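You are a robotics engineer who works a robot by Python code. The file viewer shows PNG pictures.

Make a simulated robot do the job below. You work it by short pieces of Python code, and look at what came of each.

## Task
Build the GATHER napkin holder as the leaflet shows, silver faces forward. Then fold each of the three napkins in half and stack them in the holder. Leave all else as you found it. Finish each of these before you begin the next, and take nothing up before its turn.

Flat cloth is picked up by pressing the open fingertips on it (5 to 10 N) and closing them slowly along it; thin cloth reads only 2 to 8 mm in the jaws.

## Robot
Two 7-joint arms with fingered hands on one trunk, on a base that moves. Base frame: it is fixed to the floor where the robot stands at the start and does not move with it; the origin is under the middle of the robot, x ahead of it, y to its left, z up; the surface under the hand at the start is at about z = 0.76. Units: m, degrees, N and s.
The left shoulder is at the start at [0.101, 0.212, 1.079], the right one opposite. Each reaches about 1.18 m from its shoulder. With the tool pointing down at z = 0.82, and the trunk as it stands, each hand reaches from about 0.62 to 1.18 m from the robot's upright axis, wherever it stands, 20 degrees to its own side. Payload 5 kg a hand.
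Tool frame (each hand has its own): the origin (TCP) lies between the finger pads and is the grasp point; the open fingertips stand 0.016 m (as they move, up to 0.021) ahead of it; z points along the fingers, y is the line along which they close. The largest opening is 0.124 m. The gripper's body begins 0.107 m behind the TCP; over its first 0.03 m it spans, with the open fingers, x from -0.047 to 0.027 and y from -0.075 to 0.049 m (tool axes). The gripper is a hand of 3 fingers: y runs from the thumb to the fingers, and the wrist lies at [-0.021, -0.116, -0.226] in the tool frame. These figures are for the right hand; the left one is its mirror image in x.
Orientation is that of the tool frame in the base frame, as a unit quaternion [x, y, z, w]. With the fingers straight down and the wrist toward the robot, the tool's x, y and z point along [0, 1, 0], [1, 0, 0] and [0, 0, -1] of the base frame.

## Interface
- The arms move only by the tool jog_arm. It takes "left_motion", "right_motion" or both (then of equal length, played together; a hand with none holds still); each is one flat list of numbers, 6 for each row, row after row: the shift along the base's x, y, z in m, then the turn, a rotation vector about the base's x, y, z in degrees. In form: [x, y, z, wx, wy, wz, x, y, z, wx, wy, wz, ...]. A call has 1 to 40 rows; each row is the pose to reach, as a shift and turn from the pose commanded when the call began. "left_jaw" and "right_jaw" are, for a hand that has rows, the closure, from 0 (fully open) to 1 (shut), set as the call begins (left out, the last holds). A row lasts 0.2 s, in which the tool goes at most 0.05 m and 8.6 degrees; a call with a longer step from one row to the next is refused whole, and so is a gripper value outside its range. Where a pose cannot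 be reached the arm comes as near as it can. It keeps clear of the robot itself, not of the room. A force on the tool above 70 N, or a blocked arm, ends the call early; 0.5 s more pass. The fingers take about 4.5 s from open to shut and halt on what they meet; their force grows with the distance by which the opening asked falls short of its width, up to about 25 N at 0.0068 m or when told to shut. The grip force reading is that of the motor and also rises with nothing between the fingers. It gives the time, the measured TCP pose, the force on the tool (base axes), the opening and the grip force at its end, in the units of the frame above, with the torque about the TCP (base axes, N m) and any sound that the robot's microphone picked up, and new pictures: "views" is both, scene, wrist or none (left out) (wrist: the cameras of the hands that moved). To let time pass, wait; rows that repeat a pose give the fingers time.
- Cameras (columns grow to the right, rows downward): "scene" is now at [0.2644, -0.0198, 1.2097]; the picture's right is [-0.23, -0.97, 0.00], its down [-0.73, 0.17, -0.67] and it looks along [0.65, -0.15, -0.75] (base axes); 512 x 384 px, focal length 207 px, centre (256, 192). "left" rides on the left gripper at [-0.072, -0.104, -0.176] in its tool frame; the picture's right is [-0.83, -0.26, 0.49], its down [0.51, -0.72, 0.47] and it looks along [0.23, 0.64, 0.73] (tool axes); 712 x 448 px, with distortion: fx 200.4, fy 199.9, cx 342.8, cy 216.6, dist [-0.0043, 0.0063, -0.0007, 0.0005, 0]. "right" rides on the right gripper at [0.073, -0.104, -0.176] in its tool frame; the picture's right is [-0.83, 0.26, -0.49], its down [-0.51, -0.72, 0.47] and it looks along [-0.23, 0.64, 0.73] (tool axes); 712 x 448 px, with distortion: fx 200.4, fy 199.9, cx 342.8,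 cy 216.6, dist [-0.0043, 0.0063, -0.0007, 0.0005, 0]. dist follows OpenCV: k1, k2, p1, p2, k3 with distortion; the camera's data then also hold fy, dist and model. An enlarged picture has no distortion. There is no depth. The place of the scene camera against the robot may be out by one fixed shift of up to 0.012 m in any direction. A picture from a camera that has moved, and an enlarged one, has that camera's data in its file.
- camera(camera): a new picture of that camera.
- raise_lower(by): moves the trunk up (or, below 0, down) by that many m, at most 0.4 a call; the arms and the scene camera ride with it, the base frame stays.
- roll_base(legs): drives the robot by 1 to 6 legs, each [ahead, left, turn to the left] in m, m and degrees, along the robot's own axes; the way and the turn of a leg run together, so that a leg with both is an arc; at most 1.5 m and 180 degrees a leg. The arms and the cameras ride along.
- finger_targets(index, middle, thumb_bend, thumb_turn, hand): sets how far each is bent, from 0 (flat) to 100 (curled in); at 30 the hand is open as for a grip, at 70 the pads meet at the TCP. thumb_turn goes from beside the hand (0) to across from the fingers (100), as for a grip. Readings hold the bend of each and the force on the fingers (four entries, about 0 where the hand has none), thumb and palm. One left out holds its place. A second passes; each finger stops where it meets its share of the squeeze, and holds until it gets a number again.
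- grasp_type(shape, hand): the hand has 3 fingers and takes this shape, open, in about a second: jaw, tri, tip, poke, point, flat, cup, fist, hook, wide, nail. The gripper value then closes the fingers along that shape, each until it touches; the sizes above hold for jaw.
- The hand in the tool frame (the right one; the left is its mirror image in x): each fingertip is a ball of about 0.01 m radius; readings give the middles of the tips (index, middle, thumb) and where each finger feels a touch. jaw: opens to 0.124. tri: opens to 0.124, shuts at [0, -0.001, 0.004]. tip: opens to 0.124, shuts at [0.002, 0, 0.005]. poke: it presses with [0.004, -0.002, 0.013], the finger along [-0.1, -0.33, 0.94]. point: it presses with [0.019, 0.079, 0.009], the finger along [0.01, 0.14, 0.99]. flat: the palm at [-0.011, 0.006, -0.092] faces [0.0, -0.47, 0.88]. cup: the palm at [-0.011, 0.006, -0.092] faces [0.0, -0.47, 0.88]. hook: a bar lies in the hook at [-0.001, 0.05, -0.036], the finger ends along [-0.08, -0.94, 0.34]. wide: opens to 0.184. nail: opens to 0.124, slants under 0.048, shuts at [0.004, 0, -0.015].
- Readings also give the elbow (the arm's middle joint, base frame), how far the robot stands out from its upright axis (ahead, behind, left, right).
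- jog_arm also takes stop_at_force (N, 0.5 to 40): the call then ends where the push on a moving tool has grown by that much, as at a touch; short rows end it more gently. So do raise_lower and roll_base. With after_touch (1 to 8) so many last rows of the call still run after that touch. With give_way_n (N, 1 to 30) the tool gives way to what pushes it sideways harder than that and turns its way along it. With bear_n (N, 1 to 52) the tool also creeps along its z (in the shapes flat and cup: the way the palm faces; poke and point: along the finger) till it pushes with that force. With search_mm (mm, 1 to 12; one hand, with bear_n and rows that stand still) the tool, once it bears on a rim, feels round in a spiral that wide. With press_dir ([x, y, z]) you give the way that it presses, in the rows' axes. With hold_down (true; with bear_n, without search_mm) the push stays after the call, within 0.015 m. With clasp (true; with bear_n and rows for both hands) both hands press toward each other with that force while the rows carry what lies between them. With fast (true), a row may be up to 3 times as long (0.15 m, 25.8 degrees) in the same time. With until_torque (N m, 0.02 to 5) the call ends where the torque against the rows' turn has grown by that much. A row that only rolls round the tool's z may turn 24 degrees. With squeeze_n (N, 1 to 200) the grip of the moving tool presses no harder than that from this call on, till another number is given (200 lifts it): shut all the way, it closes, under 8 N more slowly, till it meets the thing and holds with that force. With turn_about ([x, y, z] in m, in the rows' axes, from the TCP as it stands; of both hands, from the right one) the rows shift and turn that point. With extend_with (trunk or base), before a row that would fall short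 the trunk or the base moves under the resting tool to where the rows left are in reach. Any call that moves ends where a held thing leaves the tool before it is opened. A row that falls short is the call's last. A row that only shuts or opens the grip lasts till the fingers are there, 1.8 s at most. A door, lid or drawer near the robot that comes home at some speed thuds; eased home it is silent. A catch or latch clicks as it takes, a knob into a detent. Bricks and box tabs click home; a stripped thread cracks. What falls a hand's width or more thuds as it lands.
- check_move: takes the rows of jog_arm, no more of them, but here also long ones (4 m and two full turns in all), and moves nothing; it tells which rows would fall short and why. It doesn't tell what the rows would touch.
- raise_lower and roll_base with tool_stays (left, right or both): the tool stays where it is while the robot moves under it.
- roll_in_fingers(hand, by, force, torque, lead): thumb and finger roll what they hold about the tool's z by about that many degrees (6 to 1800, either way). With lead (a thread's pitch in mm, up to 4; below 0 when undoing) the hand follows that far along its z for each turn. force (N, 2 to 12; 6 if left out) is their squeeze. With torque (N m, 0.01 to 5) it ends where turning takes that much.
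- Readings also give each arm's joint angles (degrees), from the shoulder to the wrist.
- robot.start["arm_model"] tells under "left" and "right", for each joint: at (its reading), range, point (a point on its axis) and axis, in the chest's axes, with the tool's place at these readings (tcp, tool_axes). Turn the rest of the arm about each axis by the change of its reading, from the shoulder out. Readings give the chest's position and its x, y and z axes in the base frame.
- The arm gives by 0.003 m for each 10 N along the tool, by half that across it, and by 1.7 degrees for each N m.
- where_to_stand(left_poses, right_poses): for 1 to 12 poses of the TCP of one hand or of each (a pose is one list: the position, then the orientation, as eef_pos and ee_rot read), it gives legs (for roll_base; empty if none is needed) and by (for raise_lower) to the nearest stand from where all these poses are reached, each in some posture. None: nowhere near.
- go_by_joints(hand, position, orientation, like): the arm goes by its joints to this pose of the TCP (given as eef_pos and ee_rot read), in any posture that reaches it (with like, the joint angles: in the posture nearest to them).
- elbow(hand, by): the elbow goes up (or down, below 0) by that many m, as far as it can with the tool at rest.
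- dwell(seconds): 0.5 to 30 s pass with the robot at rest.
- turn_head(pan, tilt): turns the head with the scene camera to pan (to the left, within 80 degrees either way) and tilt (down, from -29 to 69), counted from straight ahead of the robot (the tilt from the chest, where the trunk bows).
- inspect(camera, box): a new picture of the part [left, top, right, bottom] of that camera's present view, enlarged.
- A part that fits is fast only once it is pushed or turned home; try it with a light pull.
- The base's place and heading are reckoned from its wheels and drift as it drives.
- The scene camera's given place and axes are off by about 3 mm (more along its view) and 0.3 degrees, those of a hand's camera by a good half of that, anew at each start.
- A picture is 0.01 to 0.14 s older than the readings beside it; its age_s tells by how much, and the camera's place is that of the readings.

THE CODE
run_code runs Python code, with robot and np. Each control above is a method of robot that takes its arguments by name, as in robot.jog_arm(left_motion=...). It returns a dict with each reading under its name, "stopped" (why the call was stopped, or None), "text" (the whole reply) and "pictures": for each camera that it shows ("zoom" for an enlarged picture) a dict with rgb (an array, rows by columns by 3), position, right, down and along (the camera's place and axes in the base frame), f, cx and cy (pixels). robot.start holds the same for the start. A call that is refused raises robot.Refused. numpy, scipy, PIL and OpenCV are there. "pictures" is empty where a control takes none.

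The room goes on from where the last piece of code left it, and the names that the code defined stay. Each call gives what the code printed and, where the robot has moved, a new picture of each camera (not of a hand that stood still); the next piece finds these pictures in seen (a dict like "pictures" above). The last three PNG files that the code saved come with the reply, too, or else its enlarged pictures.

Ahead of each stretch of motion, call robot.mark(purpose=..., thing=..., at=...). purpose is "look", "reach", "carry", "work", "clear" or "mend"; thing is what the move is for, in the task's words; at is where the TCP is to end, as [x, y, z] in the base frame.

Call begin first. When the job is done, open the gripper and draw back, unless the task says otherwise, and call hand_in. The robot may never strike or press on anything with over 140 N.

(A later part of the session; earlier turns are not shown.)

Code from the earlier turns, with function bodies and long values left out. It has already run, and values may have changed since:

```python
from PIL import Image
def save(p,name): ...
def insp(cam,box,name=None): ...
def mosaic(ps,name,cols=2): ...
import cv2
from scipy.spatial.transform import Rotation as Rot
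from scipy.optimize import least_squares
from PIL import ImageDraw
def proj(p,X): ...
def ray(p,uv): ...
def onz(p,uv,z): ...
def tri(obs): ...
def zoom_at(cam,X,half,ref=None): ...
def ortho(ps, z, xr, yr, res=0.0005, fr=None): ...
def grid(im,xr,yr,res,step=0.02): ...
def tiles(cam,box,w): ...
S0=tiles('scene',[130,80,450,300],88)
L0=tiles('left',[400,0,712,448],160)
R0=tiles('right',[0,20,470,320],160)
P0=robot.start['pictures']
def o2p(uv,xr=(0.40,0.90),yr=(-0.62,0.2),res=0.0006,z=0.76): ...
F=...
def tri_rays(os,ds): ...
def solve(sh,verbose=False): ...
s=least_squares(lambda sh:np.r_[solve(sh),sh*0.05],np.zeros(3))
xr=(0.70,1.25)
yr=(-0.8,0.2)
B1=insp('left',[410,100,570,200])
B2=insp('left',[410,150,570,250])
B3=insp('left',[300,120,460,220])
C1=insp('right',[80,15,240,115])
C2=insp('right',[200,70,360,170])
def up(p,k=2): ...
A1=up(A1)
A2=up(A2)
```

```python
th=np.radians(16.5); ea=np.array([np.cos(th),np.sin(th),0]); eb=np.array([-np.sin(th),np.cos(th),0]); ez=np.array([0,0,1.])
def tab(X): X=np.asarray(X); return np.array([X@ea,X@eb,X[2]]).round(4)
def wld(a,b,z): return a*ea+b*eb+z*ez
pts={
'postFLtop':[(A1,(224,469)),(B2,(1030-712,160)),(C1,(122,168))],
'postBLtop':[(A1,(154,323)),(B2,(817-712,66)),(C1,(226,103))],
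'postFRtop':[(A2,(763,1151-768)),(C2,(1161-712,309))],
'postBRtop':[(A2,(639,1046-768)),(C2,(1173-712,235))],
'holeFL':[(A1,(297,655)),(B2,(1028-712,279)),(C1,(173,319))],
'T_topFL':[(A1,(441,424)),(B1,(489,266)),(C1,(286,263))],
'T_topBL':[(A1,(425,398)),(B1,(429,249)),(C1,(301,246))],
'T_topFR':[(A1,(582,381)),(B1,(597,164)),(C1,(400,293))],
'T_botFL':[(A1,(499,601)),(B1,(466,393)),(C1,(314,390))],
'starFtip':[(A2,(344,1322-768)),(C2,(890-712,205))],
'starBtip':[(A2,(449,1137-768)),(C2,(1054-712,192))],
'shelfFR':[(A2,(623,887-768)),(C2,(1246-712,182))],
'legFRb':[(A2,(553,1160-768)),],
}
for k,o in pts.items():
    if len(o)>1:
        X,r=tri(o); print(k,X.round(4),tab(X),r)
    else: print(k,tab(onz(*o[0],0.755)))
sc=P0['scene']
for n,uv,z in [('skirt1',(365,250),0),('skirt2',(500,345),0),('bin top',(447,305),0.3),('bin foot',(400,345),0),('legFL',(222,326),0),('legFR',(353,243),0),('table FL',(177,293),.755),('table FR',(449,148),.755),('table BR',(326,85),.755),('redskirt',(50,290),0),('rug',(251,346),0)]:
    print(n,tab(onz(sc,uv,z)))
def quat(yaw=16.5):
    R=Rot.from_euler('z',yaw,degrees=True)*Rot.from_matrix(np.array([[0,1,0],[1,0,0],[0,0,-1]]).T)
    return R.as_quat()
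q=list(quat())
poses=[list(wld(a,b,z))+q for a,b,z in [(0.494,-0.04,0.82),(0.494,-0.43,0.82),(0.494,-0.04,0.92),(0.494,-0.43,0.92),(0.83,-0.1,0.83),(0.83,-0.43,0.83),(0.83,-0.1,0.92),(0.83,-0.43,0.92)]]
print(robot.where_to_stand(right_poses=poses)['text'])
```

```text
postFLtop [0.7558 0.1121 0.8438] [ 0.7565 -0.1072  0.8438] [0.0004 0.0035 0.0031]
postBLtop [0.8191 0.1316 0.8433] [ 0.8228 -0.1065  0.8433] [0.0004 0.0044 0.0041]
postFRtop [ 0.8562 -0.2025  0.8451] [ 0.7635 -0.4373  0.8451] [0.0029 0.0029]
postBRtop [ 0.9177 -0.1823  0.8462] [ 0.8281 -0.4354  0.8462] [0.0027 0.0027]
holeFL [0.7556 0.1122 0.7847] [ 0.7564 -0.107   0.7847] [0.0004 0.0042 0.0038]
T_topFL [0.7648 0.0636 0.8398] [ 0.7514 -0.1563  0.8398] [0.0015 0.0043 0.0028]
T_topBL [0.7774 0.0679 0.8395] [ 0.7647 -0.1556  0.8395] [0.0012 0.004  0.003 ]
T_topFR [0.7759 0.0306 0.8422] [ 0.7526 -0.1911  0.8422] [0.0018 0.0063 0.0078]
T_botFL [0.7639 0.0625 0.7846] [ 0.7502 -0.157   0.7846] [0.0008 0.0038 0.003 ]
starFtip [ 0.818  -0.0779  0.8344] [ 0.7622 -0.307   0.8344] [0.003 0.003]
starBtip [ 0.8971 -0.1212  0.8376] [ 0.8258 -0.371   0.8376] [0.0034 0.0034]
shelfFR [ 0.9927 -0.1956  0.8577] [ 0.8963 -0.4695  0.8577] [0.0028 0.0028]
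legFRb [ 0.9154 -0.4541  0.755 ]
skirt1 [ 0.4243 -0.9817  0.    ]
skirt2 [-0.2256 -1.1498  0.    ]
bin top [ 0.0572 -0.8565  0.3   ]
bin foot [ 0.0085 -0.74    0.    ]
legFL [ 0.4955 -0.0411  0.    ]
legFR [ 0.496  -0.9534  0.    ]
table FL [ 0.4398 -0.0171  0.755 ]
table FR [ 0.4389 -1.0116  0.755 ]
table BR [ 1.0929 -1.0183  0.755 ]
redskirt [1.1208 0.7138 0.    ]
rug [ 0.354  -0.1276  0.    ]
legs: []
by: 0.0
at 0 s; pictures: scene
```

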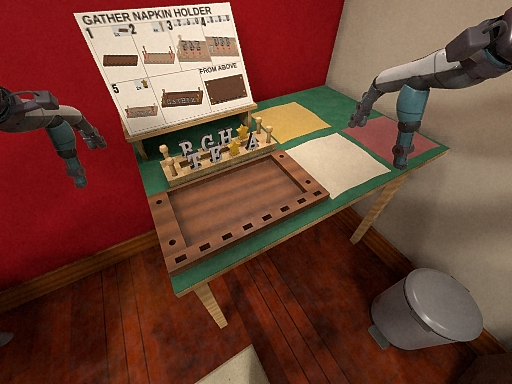

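```python
st=robot.start
def Rof(yaw=16.5): return Rot.from_quat(quat(yaw))
def rel(p0,R0,p,R): return list(np.asarray(p)-p0)+list(np.degrees((R*R0.inv()).as_rotvec()))
p0=np.array(st['right_eef_pos']); R0=Rot.from_quat(st['right_ee_rot'])
R1=Rof()
for seq in ([(0.76,-0.436,0.92),(0.76,-0.436,0.83),(0.76,-0.436,0.9),(0.55,-0.436,0.9),(0.55,-0.436,0.83),(0.55,-0.436,0.9),(0.82,-0.107,0.9),(0.82,-0.107,0.83),(0.82,-0.107,0.9),(0.54,-0.04,0.9),(0.54,-0.04,0.83),(0.494,-0.04,0.9),(0.494,-0.04,0.82),(0.494,-0.2,0.82),(0.494,-0.43,0.82),(0.494,-0.43,0.9)],):
    rows=[]
    for a,b,z in seq: rows+=rel(p0,R0,wld(a,b,z),R1)
    r=robot.check_move(right_motion=rows); print(r['text'])
# arm model
def fk(side,q,rd):
    m=robot.start['arm_model'][side]; C=np.array(rd['chest axes']).T; c=np.array(rd['chest position'])
    T=np.eye(4); pts=[]
    for i in range(7):
        p=np.array(m['point'][i]); ax=np.array(m['axis'][i]); ax=ax/np.linalg.norm(ax)
        pts.append((T@np.r_[p,1])[:3])
        R=Rot.from_rotvec(ax*np.radians(q[i]-m['at'][i])).as_matrix(); M=np.eye(4); M[:3,:3]=R; M[:3,3]=p-R@p; T=T@M
    tcp=(T@np.r_[m['tcp'],1])[:3]; Rt=T[:3,:3]@np.array(m['tool_axes']).T
    return c+C@tcp, C@Rt, [c+C@p for p in pts]
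for s_ in ('left','right'):
    p,R,pts=fk(s_,st[s_+'_joint angles'],st); print(p.round(4),R.round(3),np.round(pts,3),sep='\n')
```

```text
right hand would fall short: row 7, 8, 9, 10, 11, 12, 13, 14, 15 (row 7: joint 2 at its end (1 is at the shoulder); short by 0.114 m and 0.0 degrees; another posture of the arm reaches the last pose; with extend_with the robot looks for a place from which the rows are in reach)
right fingertips at the last pose, as now bent (base frame): [[0.661, -0.243, 0.896], [0.669, -0.267, 0.895], [0.527, -0.292, 0.898]]
[0.7299 0.2788 0.886 ]
[[-0.003  1.    -0.008]
 [ 1.     0.003  0.002]
 [ 0.002 -0.008 -1.   ]]
[[0.101 0.128 1.079]
 [0.101 0.212 1.079]
 [0.167 0.32  1.012]
 [0.354 0.562 0.87 ]
 [0.458 0.49  0.942]
 [0.616 0.299 1.112]
 [0.649 0.3   1.068]]
[ 0.5566 -0.3368  0.9756]
[[ 0.004  1.     0.006]
 [ 1.    -0.004 -0.007]
 [-0.007  0.006 -1.   ]]
[[ 0.101 -0.128  1.079]
 [ 0.101 -0.212  1.079]
 [ 0.099 -0.35   1.116]
 [ 0.129 -0.672  1.21 ]
 [ 0.246 -0.586  1.216]
 [ 0.439 -0.356  1.201]
 [ 0.473 -0.357  1.157]]
at 0 s; pictures: scene
```

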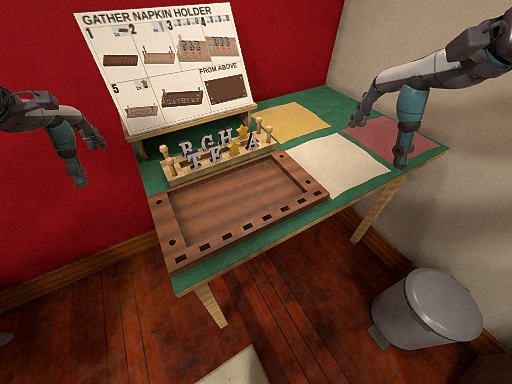

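```python
seq=[(0.76,-0.436,0.92),(0.76,-0.436,0.83),(0.76,-0.436,0.9),(0.55,-0.436,0.9),(0.55,-0.436,0.83),(0.55,-0.436,0.9),(0.82,-0.107,0.9),(0.82,-0.107,0.83),(0.82,-0.107,0.9),(0.54,-0.04,0.9),(0.54,-0.04,0.83),(0.494,-0.04,0.9),(0.494,-0.04,0.82),(0.494,-0.2,0.82),(0.494,-0.43,0.82),(0.494,-0.43,0.9)]
for a0,b0 in [(-0.1,-0.05),(-0.15,-0.05),(-0.2,-0.05),(-0.15,0.0),(-0.15,-0.1)]:
    rows=[]
    for a,b,z in seq: rows+=rel(p0,R0,np.array([a-a0,b-b0,z]),Rof(0))
    r=robot.check_move(right_motion=rows); print(a0,b0,r['text'].split('\n')[0])
print(r.keys())
Z=insp('scene',[340,200,512,384],'a.png')
```

```text
-0.1 -0.05 right hand would fall short: row 7, 8, 9, 10 (row 7: joint 2 at its end (1 is at the shoulder); short by 0.022 m and 0.0 degrees; another posture of the arm reaches the last pose; with extend_with the robot looks for a place from which the rows are in reach)
-0.15 -0.05 right hand would fall short: row 7, 8, 9, 10 (row 7: joint 2 at its end (1 is at the shoulder); short by 0.054 m and 0.0 degrees; another posture of the arm reaches the last pose; with extend_with the robot looks for a place from which the rows are in reach)
-0.2 -0.05 right hand would fall short: row 7, 8, 9, 10, 11 (row 7: joint 2 at its end (1 is at the shoulder); short by 0.09 m and 0.0 degrees; another posture of the arm reaches the last pose; with extend_with the robot looks for a place from which the rows are in reach)
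-0.15 0.0 right hand would fall short: row 7, 8, 9 (row 7: joint 2 at its end (1 is at the shoulder); short by 0.018 m and 0.0 degrees; another posture of the arm reaches the last pose; with extend_with the robot looks for a place from which the rows are in reach)
-0.15 -0.1 right hand would fall short: row 7, 8, 9, 10, 11, 12, 13 (row 7: joint 2 at its end (1 is at the shoulder); short by 0.092 m and 0.0 degrees; another posture of the arm reaches the last pose; with extend_with the robot looks for a place from which the rows are in reach)
dict_keys(['stopped', 'text', 'right hand would fall short', 'right fingertips at the last pose, as now bent (base frame)', 'pictures'])
at 0 s; pictures: scene, a.png
```

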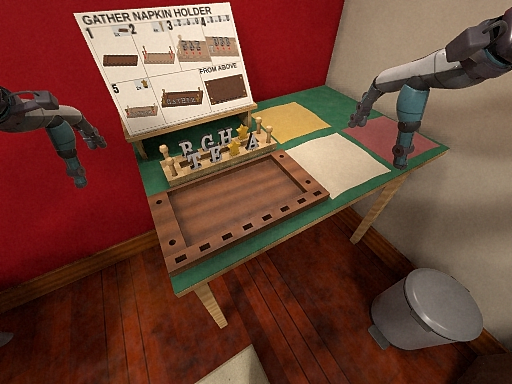

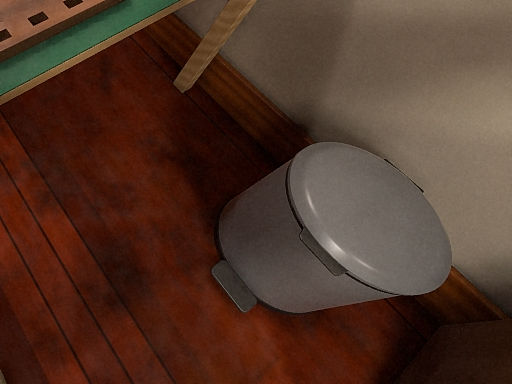

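```python
for n,uv,z in [('skirt bottom',(160,48),0),('skirt bottom',(275,158),0),('skirt bottom',(437,323),0),('pedal',(245,310),0.02),('pedal',(212,270),0.02),('bin bottom',(218,240),0),('bin bottom',(290,312),0),('box',(440,325),0.3),('box',(400,384),0.3)]:
    print(n,tab(onz(Z,uv,z)))
def ik(side,p,R,q0,rd,elbow_z=None,w=0.0):
    m=robot.start['arm_model'][side]; lo,hi=np.array(m['range']).T
    def f(q):
        pp,RR,pts=fk(side,q,rd)
        e=list((pp-p)*100)+list(Rot.from_matrix(RR@R.as_matrix().T).as_rotvec()*30)
        if elbow_z is not None: e.append((pts[3][2]-elbow_z)*5)
        e+=list((q-np.array(q0))*0.0005)
        return e
    s=least_squares(f,np.clip(q0,lo+1,hi-1),bounds=(lo,hi),max_nfev=60)
    pp,RR,pts=fk(side,s.x,rd)
    return s.x,np.linalg.norm(pp-p),np.degrees(np.linalg.norm(Rot.from_matrix(RR@R.as_matrix().T).as_rotvec())),pts
ql=np.array(st['left_joint angles'])
for a0,b0 in [(-0.15,-0.08)]:
  for ez_ in (0.9,1.0,1.1):
    print('elbow z',ez_)
    for a,b,z in [(0.76,-0.436,0.83),(0.83,-0.107,0.83),(0.494,-0.04,0.82),(0.494,-0.43,0.82),(0.494,-0.04,0.92),(0.83,-0.107,0.92)]:
        qq,e,er,pts=ik('right',np.array([a-a0,b-b0,z]),Rof(0),ql,st,ez_)
        print((a,b,z),qq.round(0),round(e,4),round(er,1),pts[3].round(2))
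```

```text
skirt bottom [ 0.6376 -1.012   0.    ]
skirt bottom [ 0.2187 -1.0217  0.    ]
skirt bottom [-0.1882 -1.0114  0.    ]
pedal [ 0.0405 -0.6539  0.02  ]
pedal [ 0.1277 -0.6509  0.02  ]
bin bottom [ 0.1611 -0.7232  0.    ]
bin bottom [-0.0152 -0.7476  0.    ]
box [-0.0839 -0.7853  0.3   ]
box [-0.0901 -0.6519  0.3   ]
elbow z 0.9
(0.76, -0.436, 0.83) [ 92.  45. -38.  88.  47. -79.  25.] 0.0 0.0 [ 0.41 -0.53  0.9 ]
(0.83, -0.107, 0.83) [101.  14. -47.  73.  29. -85.  38.] 0.0 0.0 [ 0.54 -0.3   0.9 ]
(0.494, -0.04, 0.82) [ 101.   27.  -68.  125.   37. -107.   79.] 0.0 0.0 [ 0.5 -0.4  0.9]
(0.494, -0.43, 0.82) [ 59.  66. -16. 130.  51. -83.  42.] 0.0 0.0 [ 0.21 -0.64  0.9 ]
(0.494, -0.04, 0.92) [ 107.   24.  -60.  125.   45. -115.   76.] 0.0002 0.0 [ 0.53 -0.38  0.94]
(0.83, -0.107, 0.92) [101.   5. -29.  73.  17. -95.  26.] 0.0 0.0 [ 0.55 -0.23  0.9 ]
elbow z 1.0
(0.76, -0.436, 0.83) [109.  53. -67.  88.  59. -67.  34.] 0.0 0.0 [ 0.4  -0.58  1.  ]
(0.83, -0.107, 0.83) [115.  22. -74.  73.  48. -74.  51.] 0.0 0.0 [ 0.55 -0.36  1.  ]
(0.494, -0.04, 0.82) [115.  30. -83. 125.  46. -98.  89.] 0.0 0.0 [ 0.52 -0.42  1.  ]
(0.494, -0.43, 0.82) [ 78.  77. -42. 130.  55. -72.  51.] 0.0 0.0 [ 0.21 -0.67  1.  ]
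(0.494, -0.04, 0.92) [ 115.   27.  -68.  125.   51. -109.   83.] 0.0 0.0 [ 0.53 -0.4   1.  ]
(0.83, -0.107, 0.92) [115.  18. -60.  73.  44. -85.  44.] 0.0 0.0 [ 0.56 -0.33  1.  ]
elbow z 1.1
(0.76, -0.436, 0.83) [ 132.   55. -100.   88.   70.  -54.   41.] 0.0 0.0 [ 0.4  -0.58  1.1 ]
(0.83, -0.107, 0.83) [130.  23. -99.  73.  64. -62.  60.] 0.0 0.0 [ 0.56 -0.36  1.1 ]
(0.494, -0.04, 0.82) [130.  30. -98. 125.  52. -88.  98.] 0.0 0.0 [ 0.53 -0.42  1.1 ]
(0.494, -0.43, 0.82) [ 144.   80. -114.  130.   57.  -61.   59.] 0.0 0.0 [ 0.21 -0.68  1.1 ]
(0.494, -0.04, 0.92) [129.  30. -83. 125.  59. -97.  91.] 0.0 0.0 [ 0.53 -0.42  1.1 ]
(0.83, -0.107, 0.92) [129.  23. -85.  73.  61. -72.  53.] 0.0 0.0 [ 0.56 -0.36  1.1 ]
at 0 s; pictures: none, as the robot has not moved
```

```python
robot.mark(purpose='reach',thing='posts of the napkin holder',at=list(wld(0.396,-0.387,0.975)))
r=robot.roll_base(legs=[[-0.151,-0.072,16.5]])
print(r['text']); st=r
```

```text
clock: 2.1
left_eef_pos: [0.486, 0.3836, 0.8859]
left_ee_rot: [0.597, 0.802, -0.002, -0.003]
left_force: [-0.1, 0.2, 0.1]
left_ft_torque: [-0.04, 0.0, -0.01]
left_width: 0.1237
left_gripper_force: 0.1
left_shape: jaw
left_bend: [30.0, 30.0, 30.0, 97.0]
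left_finger forces: [0.1, 0.0, 0.0, 0.1, 0.1, 0.0]
left_fingertips: [[-0.0086, 0.0713, 0.0041], [0.0159, 0.0724, 0.0055], [0.0005, -0.0711, 0.0015]]
left_joint angles: [81.4, 48.9, -27.0, 119.9, 47.4, -98.3, 39.9]
left_elbow: [0.0439, 0.5478, 0.87]
right_eef_pos: [0.4943, -0.2556, 0.9752]
right_ee_rot: [0.599, 0.801, 0.0, 0.004]
right_force: [0.0, 0.1, -0.3]
right_ft_torque: [-0.02, -0.02, 0.0]
right_width: 0.1237
right_gripper_force: 0.1
right_shape: jaw
right_bend: [30.0, 30.0, 30.0, 97.0]
right_finger forces: [0.1, 0.0, 0.0, 0.0, 0.0, 0.0]
right_fingertips: [[0.0097, 0.0718, 0.0038], [-0.0159, 0.0718, 0.0044], [0.0002, -0.0718, 0.0022]]
right_joint angles: [39.6, 105.0, 10.2, 139.5, 78.7, -64.9, 57.8]
right_elbow: [0.1799, -0.6991, 1.2109]
trunk travel left (down, up): [-0.267, 0.296]
robot x, y, heading: [-0.1355, -0.0916, 16.1]
stands out: [0.83, 0.3, 0.66, 0.76]
chest position: [-0.0537, -0.0669, 1.0905]
chest axes: [[0.7699, 0.2286, -0.5958], [-0.2847, 0.9586, -0.0001], [0.5711, 0.1697, 0.8031]]
head pan, tilt: [-13.2, 48.2]
at 2 s; pictures: scene, right, left
```

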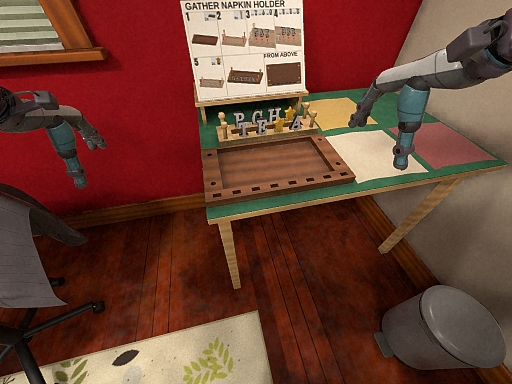

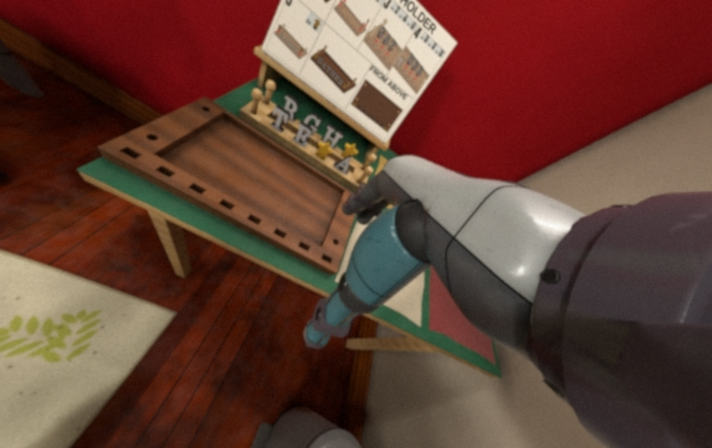

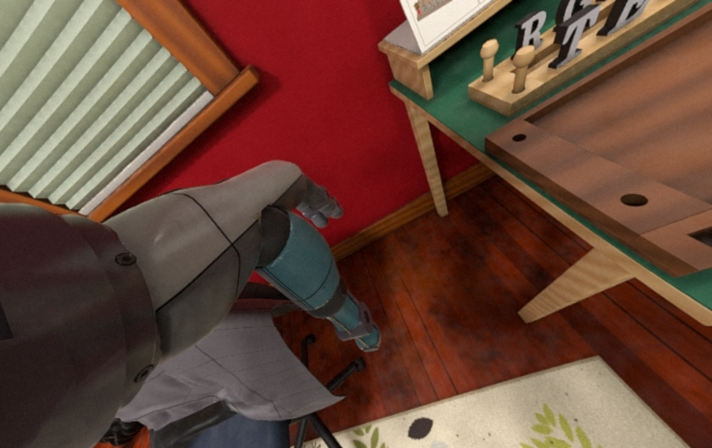

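```python
def tiles_for(cam,corners,w,ref=None):
    if ref is None: ref=robot.camera(camera=cam)['pictures'][cam]
    uv=proj(ref,np.array(corners)); H,W=ref['rgb'].shape[:2]; h=int(round(w*H/W))
    l0,t0=np.maximum(uv.min(0)-3,0); r0,b0=np.minimum(uv.max(0)+3,[W,H])
    nx=max(1,int(np.ceil((r0-l0-w)/(w*0.9)))+1); ny=max(1,int(np.ceil((b0-t0-h)/(h*0.9)))+1)
    out=[]
    for t in (np.linspace(t0,b0-h,ny) if ny>1 else [(t0+b0-h)/2]):
        for l in (np.linspace(l0,r0-w,nx) if nx>1 else [(l0+r0-w)/2]):
            l=int(np.clip(round(l),0,W-w)); t2=int(np.clip(round(t),0,H-h)); out.append(insp(cam,[l,t2,l+w,t2+h]))
    return out
def T2W(P): return P[...,0:1]*ea+P[...,1:2]*eb+P[...,2:3]*ez
def box(a0,a1,b0,b1,z0,z1): return [wld(a,b,z) for a in (a0,a1) for b in (b0,b1) for z in (z0,z1)]
def showo(ps,z,ar,br,res,name=None,step=0.02):
    I=grid(ortho(ps,z,ar,br,res,T2W),ar,br,res,step)
    if name: I.save(name)
    return I
BX=box(0.46,0.86,-0.48,0.0,0.76,0.85)
V1={'scene':tiles_for('scene',BX,86),'left':tiles_for('left',box(0.46,0.86,-0.3,0.0,0.76,0.85),120),'right':tiles_for('right',BX,120)}
for c,n in (('scene','a.png'),('left','b.png'),('right','c.png')): showo(V1[c],0.783,(0.46,0.88),(-0.48,0.0),0.0004,n)
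tgt=wld(0.70,-0.436,0.93)
qq,e,er,pts=ik('right',tgt,Rof(),[109,53,-67,88,59,-67,34],st,1.02); print(qq.round(0),e,er)
q0=np.array(st['right_joint angles'])
for s in np.linspace(0,1,9):
    p,R,pts=fk('right',q0+(qq-q0)*s,st); print(tab(p),R[:,2].round(2),tab(pts[3]))
```

```text
[110.  59. -58.  95.  63. -77.  32.] 7.906703857868936e-08 6.172067365929557e-06
[ 0.4008 -0.385   0.9741] [ 0.   -0.01 -1.  ] [-0.0255 -0.721   1.2103]
[ 0.4336 -0.4321  0.9783] [ 0.03  0.05 -1.  ] [-0.0348 -0.7326  1.1624]
[ 0.4647 -0.4696  0.9724] [ 0.04  0.1  -0.99] [-0.0294 -0.7383  1.1148]
[ 0.4974 -0.4942  0.9593] [ 0.03  0.14 -0.99] [-0.0101 -0.7383  1.0714]
[ 0.5336 -0.5043  0.9431] [ 0.02  0.16 -0.99] [ 0.0217 -0.7324  1.0359]
[ 0.5734 -0.5006  0.9285] [ 0.01  0.16 -0.99] [ 0.0632 -0.7209  1.0112]
[ 0.6156 -0.4853  0.9194] [-0.01  0.13 -0.99] [ 0.1112 -0.7039  0.9997]
[ 0.6585 -0.4623  0.9192] [-0.01  0.08 -1.  ] [ 0.162  -0.682   1.0025]
[ 0.7   -0.436  0.93 ] [ 0.  0. -1.] [ 0.2118 -0.6555  1.02  ]
at 2 s; pictures: a.png, b.png, c.png
```

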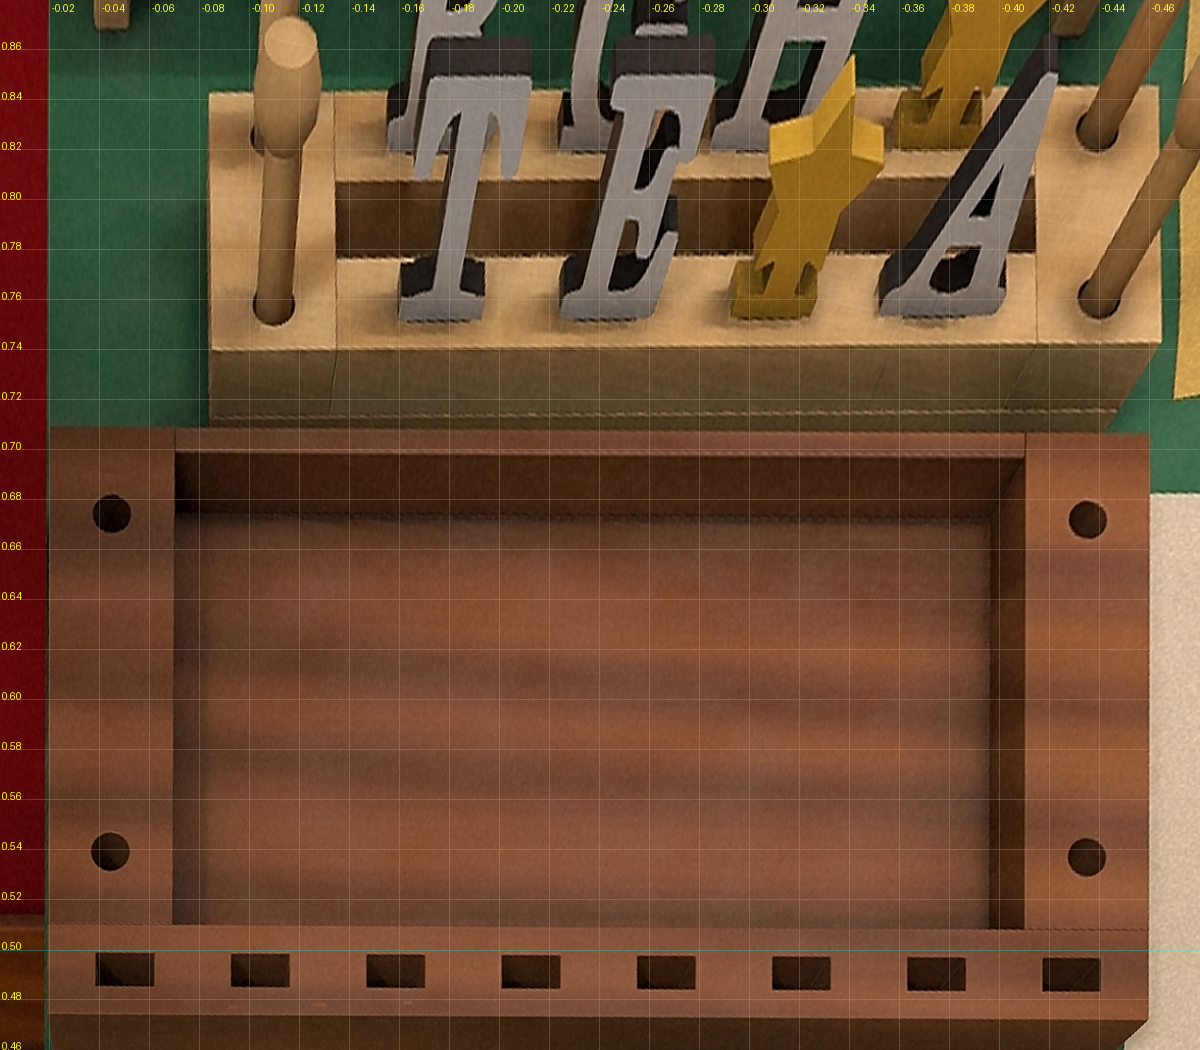

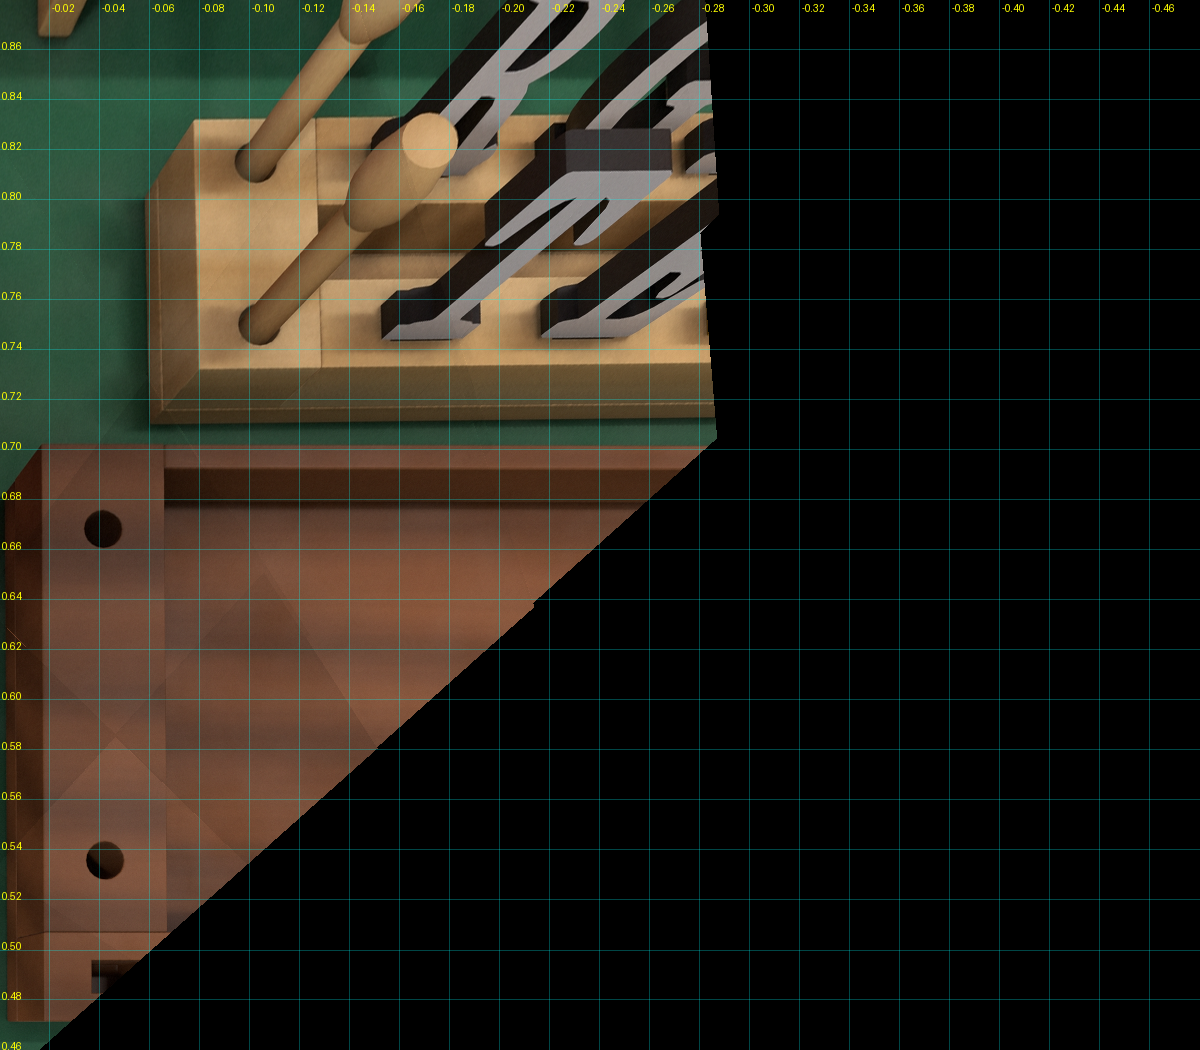

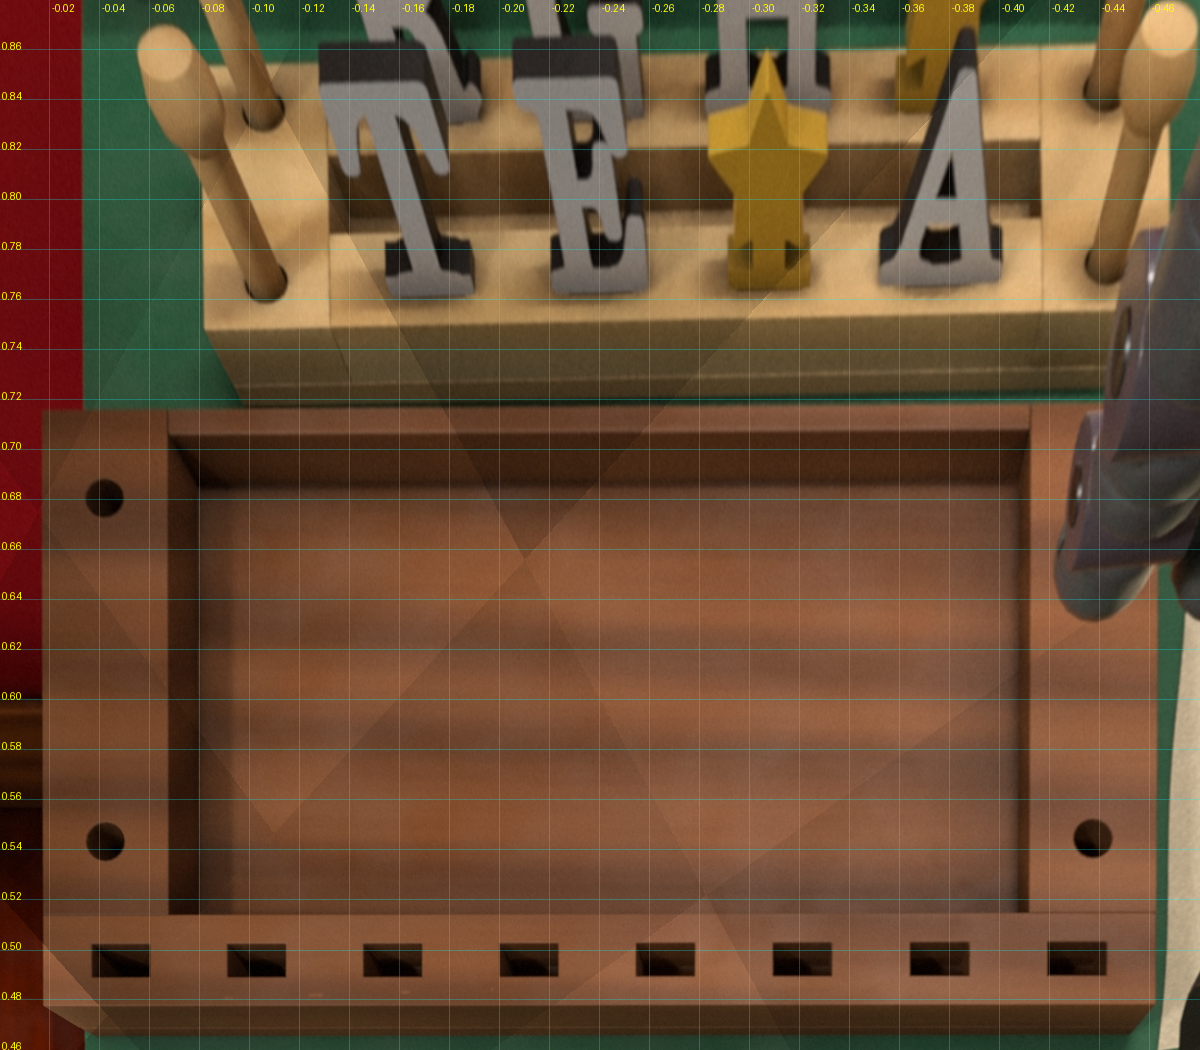

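```python
YAW=16.3
tgt=wld(0.735,-0.437,0.925)
qq,e,er,pts=ik('right',tgt,Rof(YAW),[109,53,-67,88,59,-67,34],st,1.02)
robot.mark(purpose='reach',thing='post',at=list(wld(0.76,-0.437,0.84)))
r=robot.go_by_joints(hand='right',position=list(tgt),orientation=list(quat(YAW)),like=list(qq)); st=r
def rep(r,side='right'):
    R=Rot.from_quat(r[side+'_ee_rot'])
    print('t',r['clock'],'stop',r['stopped'],'| tcp',tab(r[side+'_eef_pos']),'rot',np.degrees(Rot.from_euler('z',-16.5,degrees=True).apply((R*Rof().inv()).as_rotvec())).round(1),'| F',tab(r[side+'_force']).round(1),'w',r[side+'_width'],'g',r[side+'_gripper_force'],r[side+'_finger forces'])
    for k in r:
        if k in ('stopped','text','pictures','clock','arm_model') or k.startswith(('left_','right_')) or k in('trunk travel left (down, up)','robot x, y, heading','stands out','chest position','chest axes','head pan, tilt'): continue
        print('   ',k,r[k])
print(r['text'])
```

```text
clock: 6.7
left_eef_pos: [0.4853, 0.3832, 0.8866]
left_ee_rot: [0.597, 0.802, -0.002, -0.003]
left_force: [-0.3, 0.2, 0.0]
left_ft_torque: [-0.03, -0.06, -0.02]
left_width: 0.1237
left_gripper_force: 0.1
left_shape: jaw
left_bend: [30.0, 30.0, 30.0, 97.0]
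left_finger forces: [0.1, 0.1, 0.0, 0.1, 0.1, 0.0]
left_fingertips: [[-0.0086, 0.0713, 0.0041], [0.0159, 0.0724, 0.0055], [0.0005, -0.0711, 0.0015]]
left_joint angles: [81.4, 48.8, -27.0, 119.9, 47.4, -98.3, 39.9]
left_elbow: [0.044, 0.547, 0.87]
right_eef_pos: [0.8288, -0.2108, 0.9246]
right_ee_rot: [0.6, 0.8, 0.001, 0.001]
right_force: [0.0, -0.1, 0.0]
right_ft_torque: [0.0, 0.01, 0.01]
right_width: 0.1237
right_gripper_force: 0.0
right_shape: jaw
right_bend: [30.0, 30.0, 30.0, 97.0]
right_finger forces: [0.0, 0.0, 0.0, 0.0, 0.0, 0.0]
right_fingertips: [[0.0097, 0.0718, 0.0038], [-0.0159, 0.0718, 0.0044], [0.0002, -0.0718, 0.0022]]
right_joint angles: [109.1, 54.8, -55.6, 89.3, 61.1, -76.9, 28.8]
right_elbow: [0.4078, -0.5411, 1.008]
trunk travel left (down, up): [-0.267, 0.296]
robot x, y, heading: [-0.1356, -0.0918, 16.1]
stands out: [0.99, 0.3, 0.66, 0.68]
chest position: [-0.0546, -0.0676, 1.0906]
chest axes: [[0.7703, 0.2288, -0.5953], [-0.2847, 0.9586, 0.0001], [0.5707, 0.1694, 0.8035]]
head pan, tilt: [-13.2, 48.2]
at 7 s; pictures: scene, right
```

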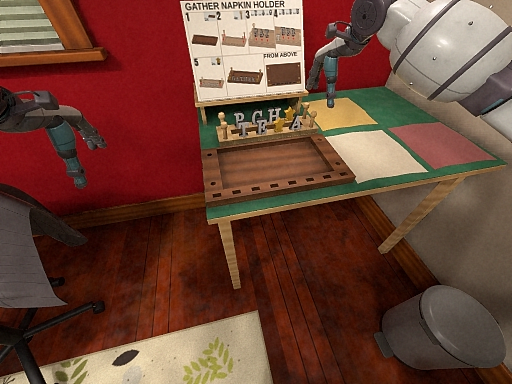

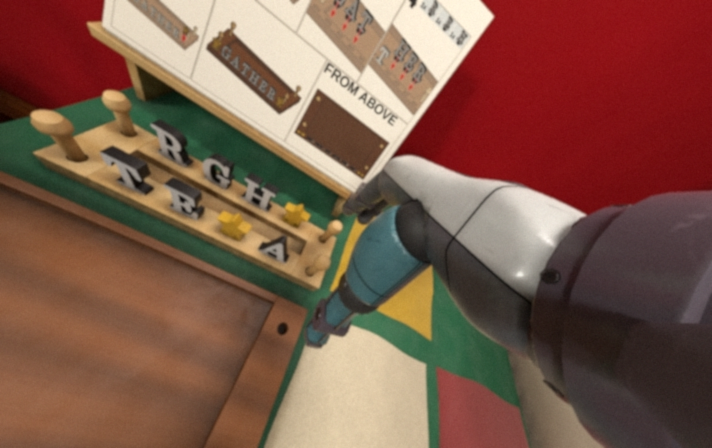

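```python
V2={'right':tiles_for('right',box(0.52,0.86,-0.48,-0.08,0.76,0.85),120),'scene':tiles_for('scene',BX,86)}
st2=st
showo(V2['right'],0.783,(0.50,0.92),(-0.50,-0.02),0.0004,'a.png')
Zs=up(zoom_at('scene',wld(0.76,-0.43,0.88),43))
Zr=up(zoom_at('right',wld(0.76,-0.43,0.88),66),1.5)
def tips(r,side='right'):
    return np.array(r[side+'_eef_pos'])+Rot.from_quat(r[side+'_ee_rot']).apply(np.array(r[side+'_fingertips']))
def overlay(p,Xs,rad=None,col=(0,255,0),I=None):
    if I is None: I=Image.fromarray(np.asarray(p['rgb']).astype(np.uint8))
    d=ImageDraw.Draw(I)
    for X in Xs:
        u,v=proj(p,X)
        d.line([(u-4,v),(u+4,v)],fill=col); d.line([(u,v-4),(u,v+4)],fill=col)
        if rad:
            n=(X-p['position']); n/=np.linalg.norm(n); e1=np.cross(n,ez); e1/=np.linalg.norm(e1); e2=np.cross(n,e1)
            t=np.linspace(0,2*np.pi,60); C=X+rad*(np.outer(np.cos(t),e1)+np.outer(np.sin(t),e2))
            d.line([tuple(x) for x in proj(p,C)],fill=col)
    return I
overlay(Zs,tips(st),0.01).save('b.png'); overlay(Zr,tips(st),0.01).save('c.png')
```

```text
at 7 s; pictures: a.png, b.png, c.png
```

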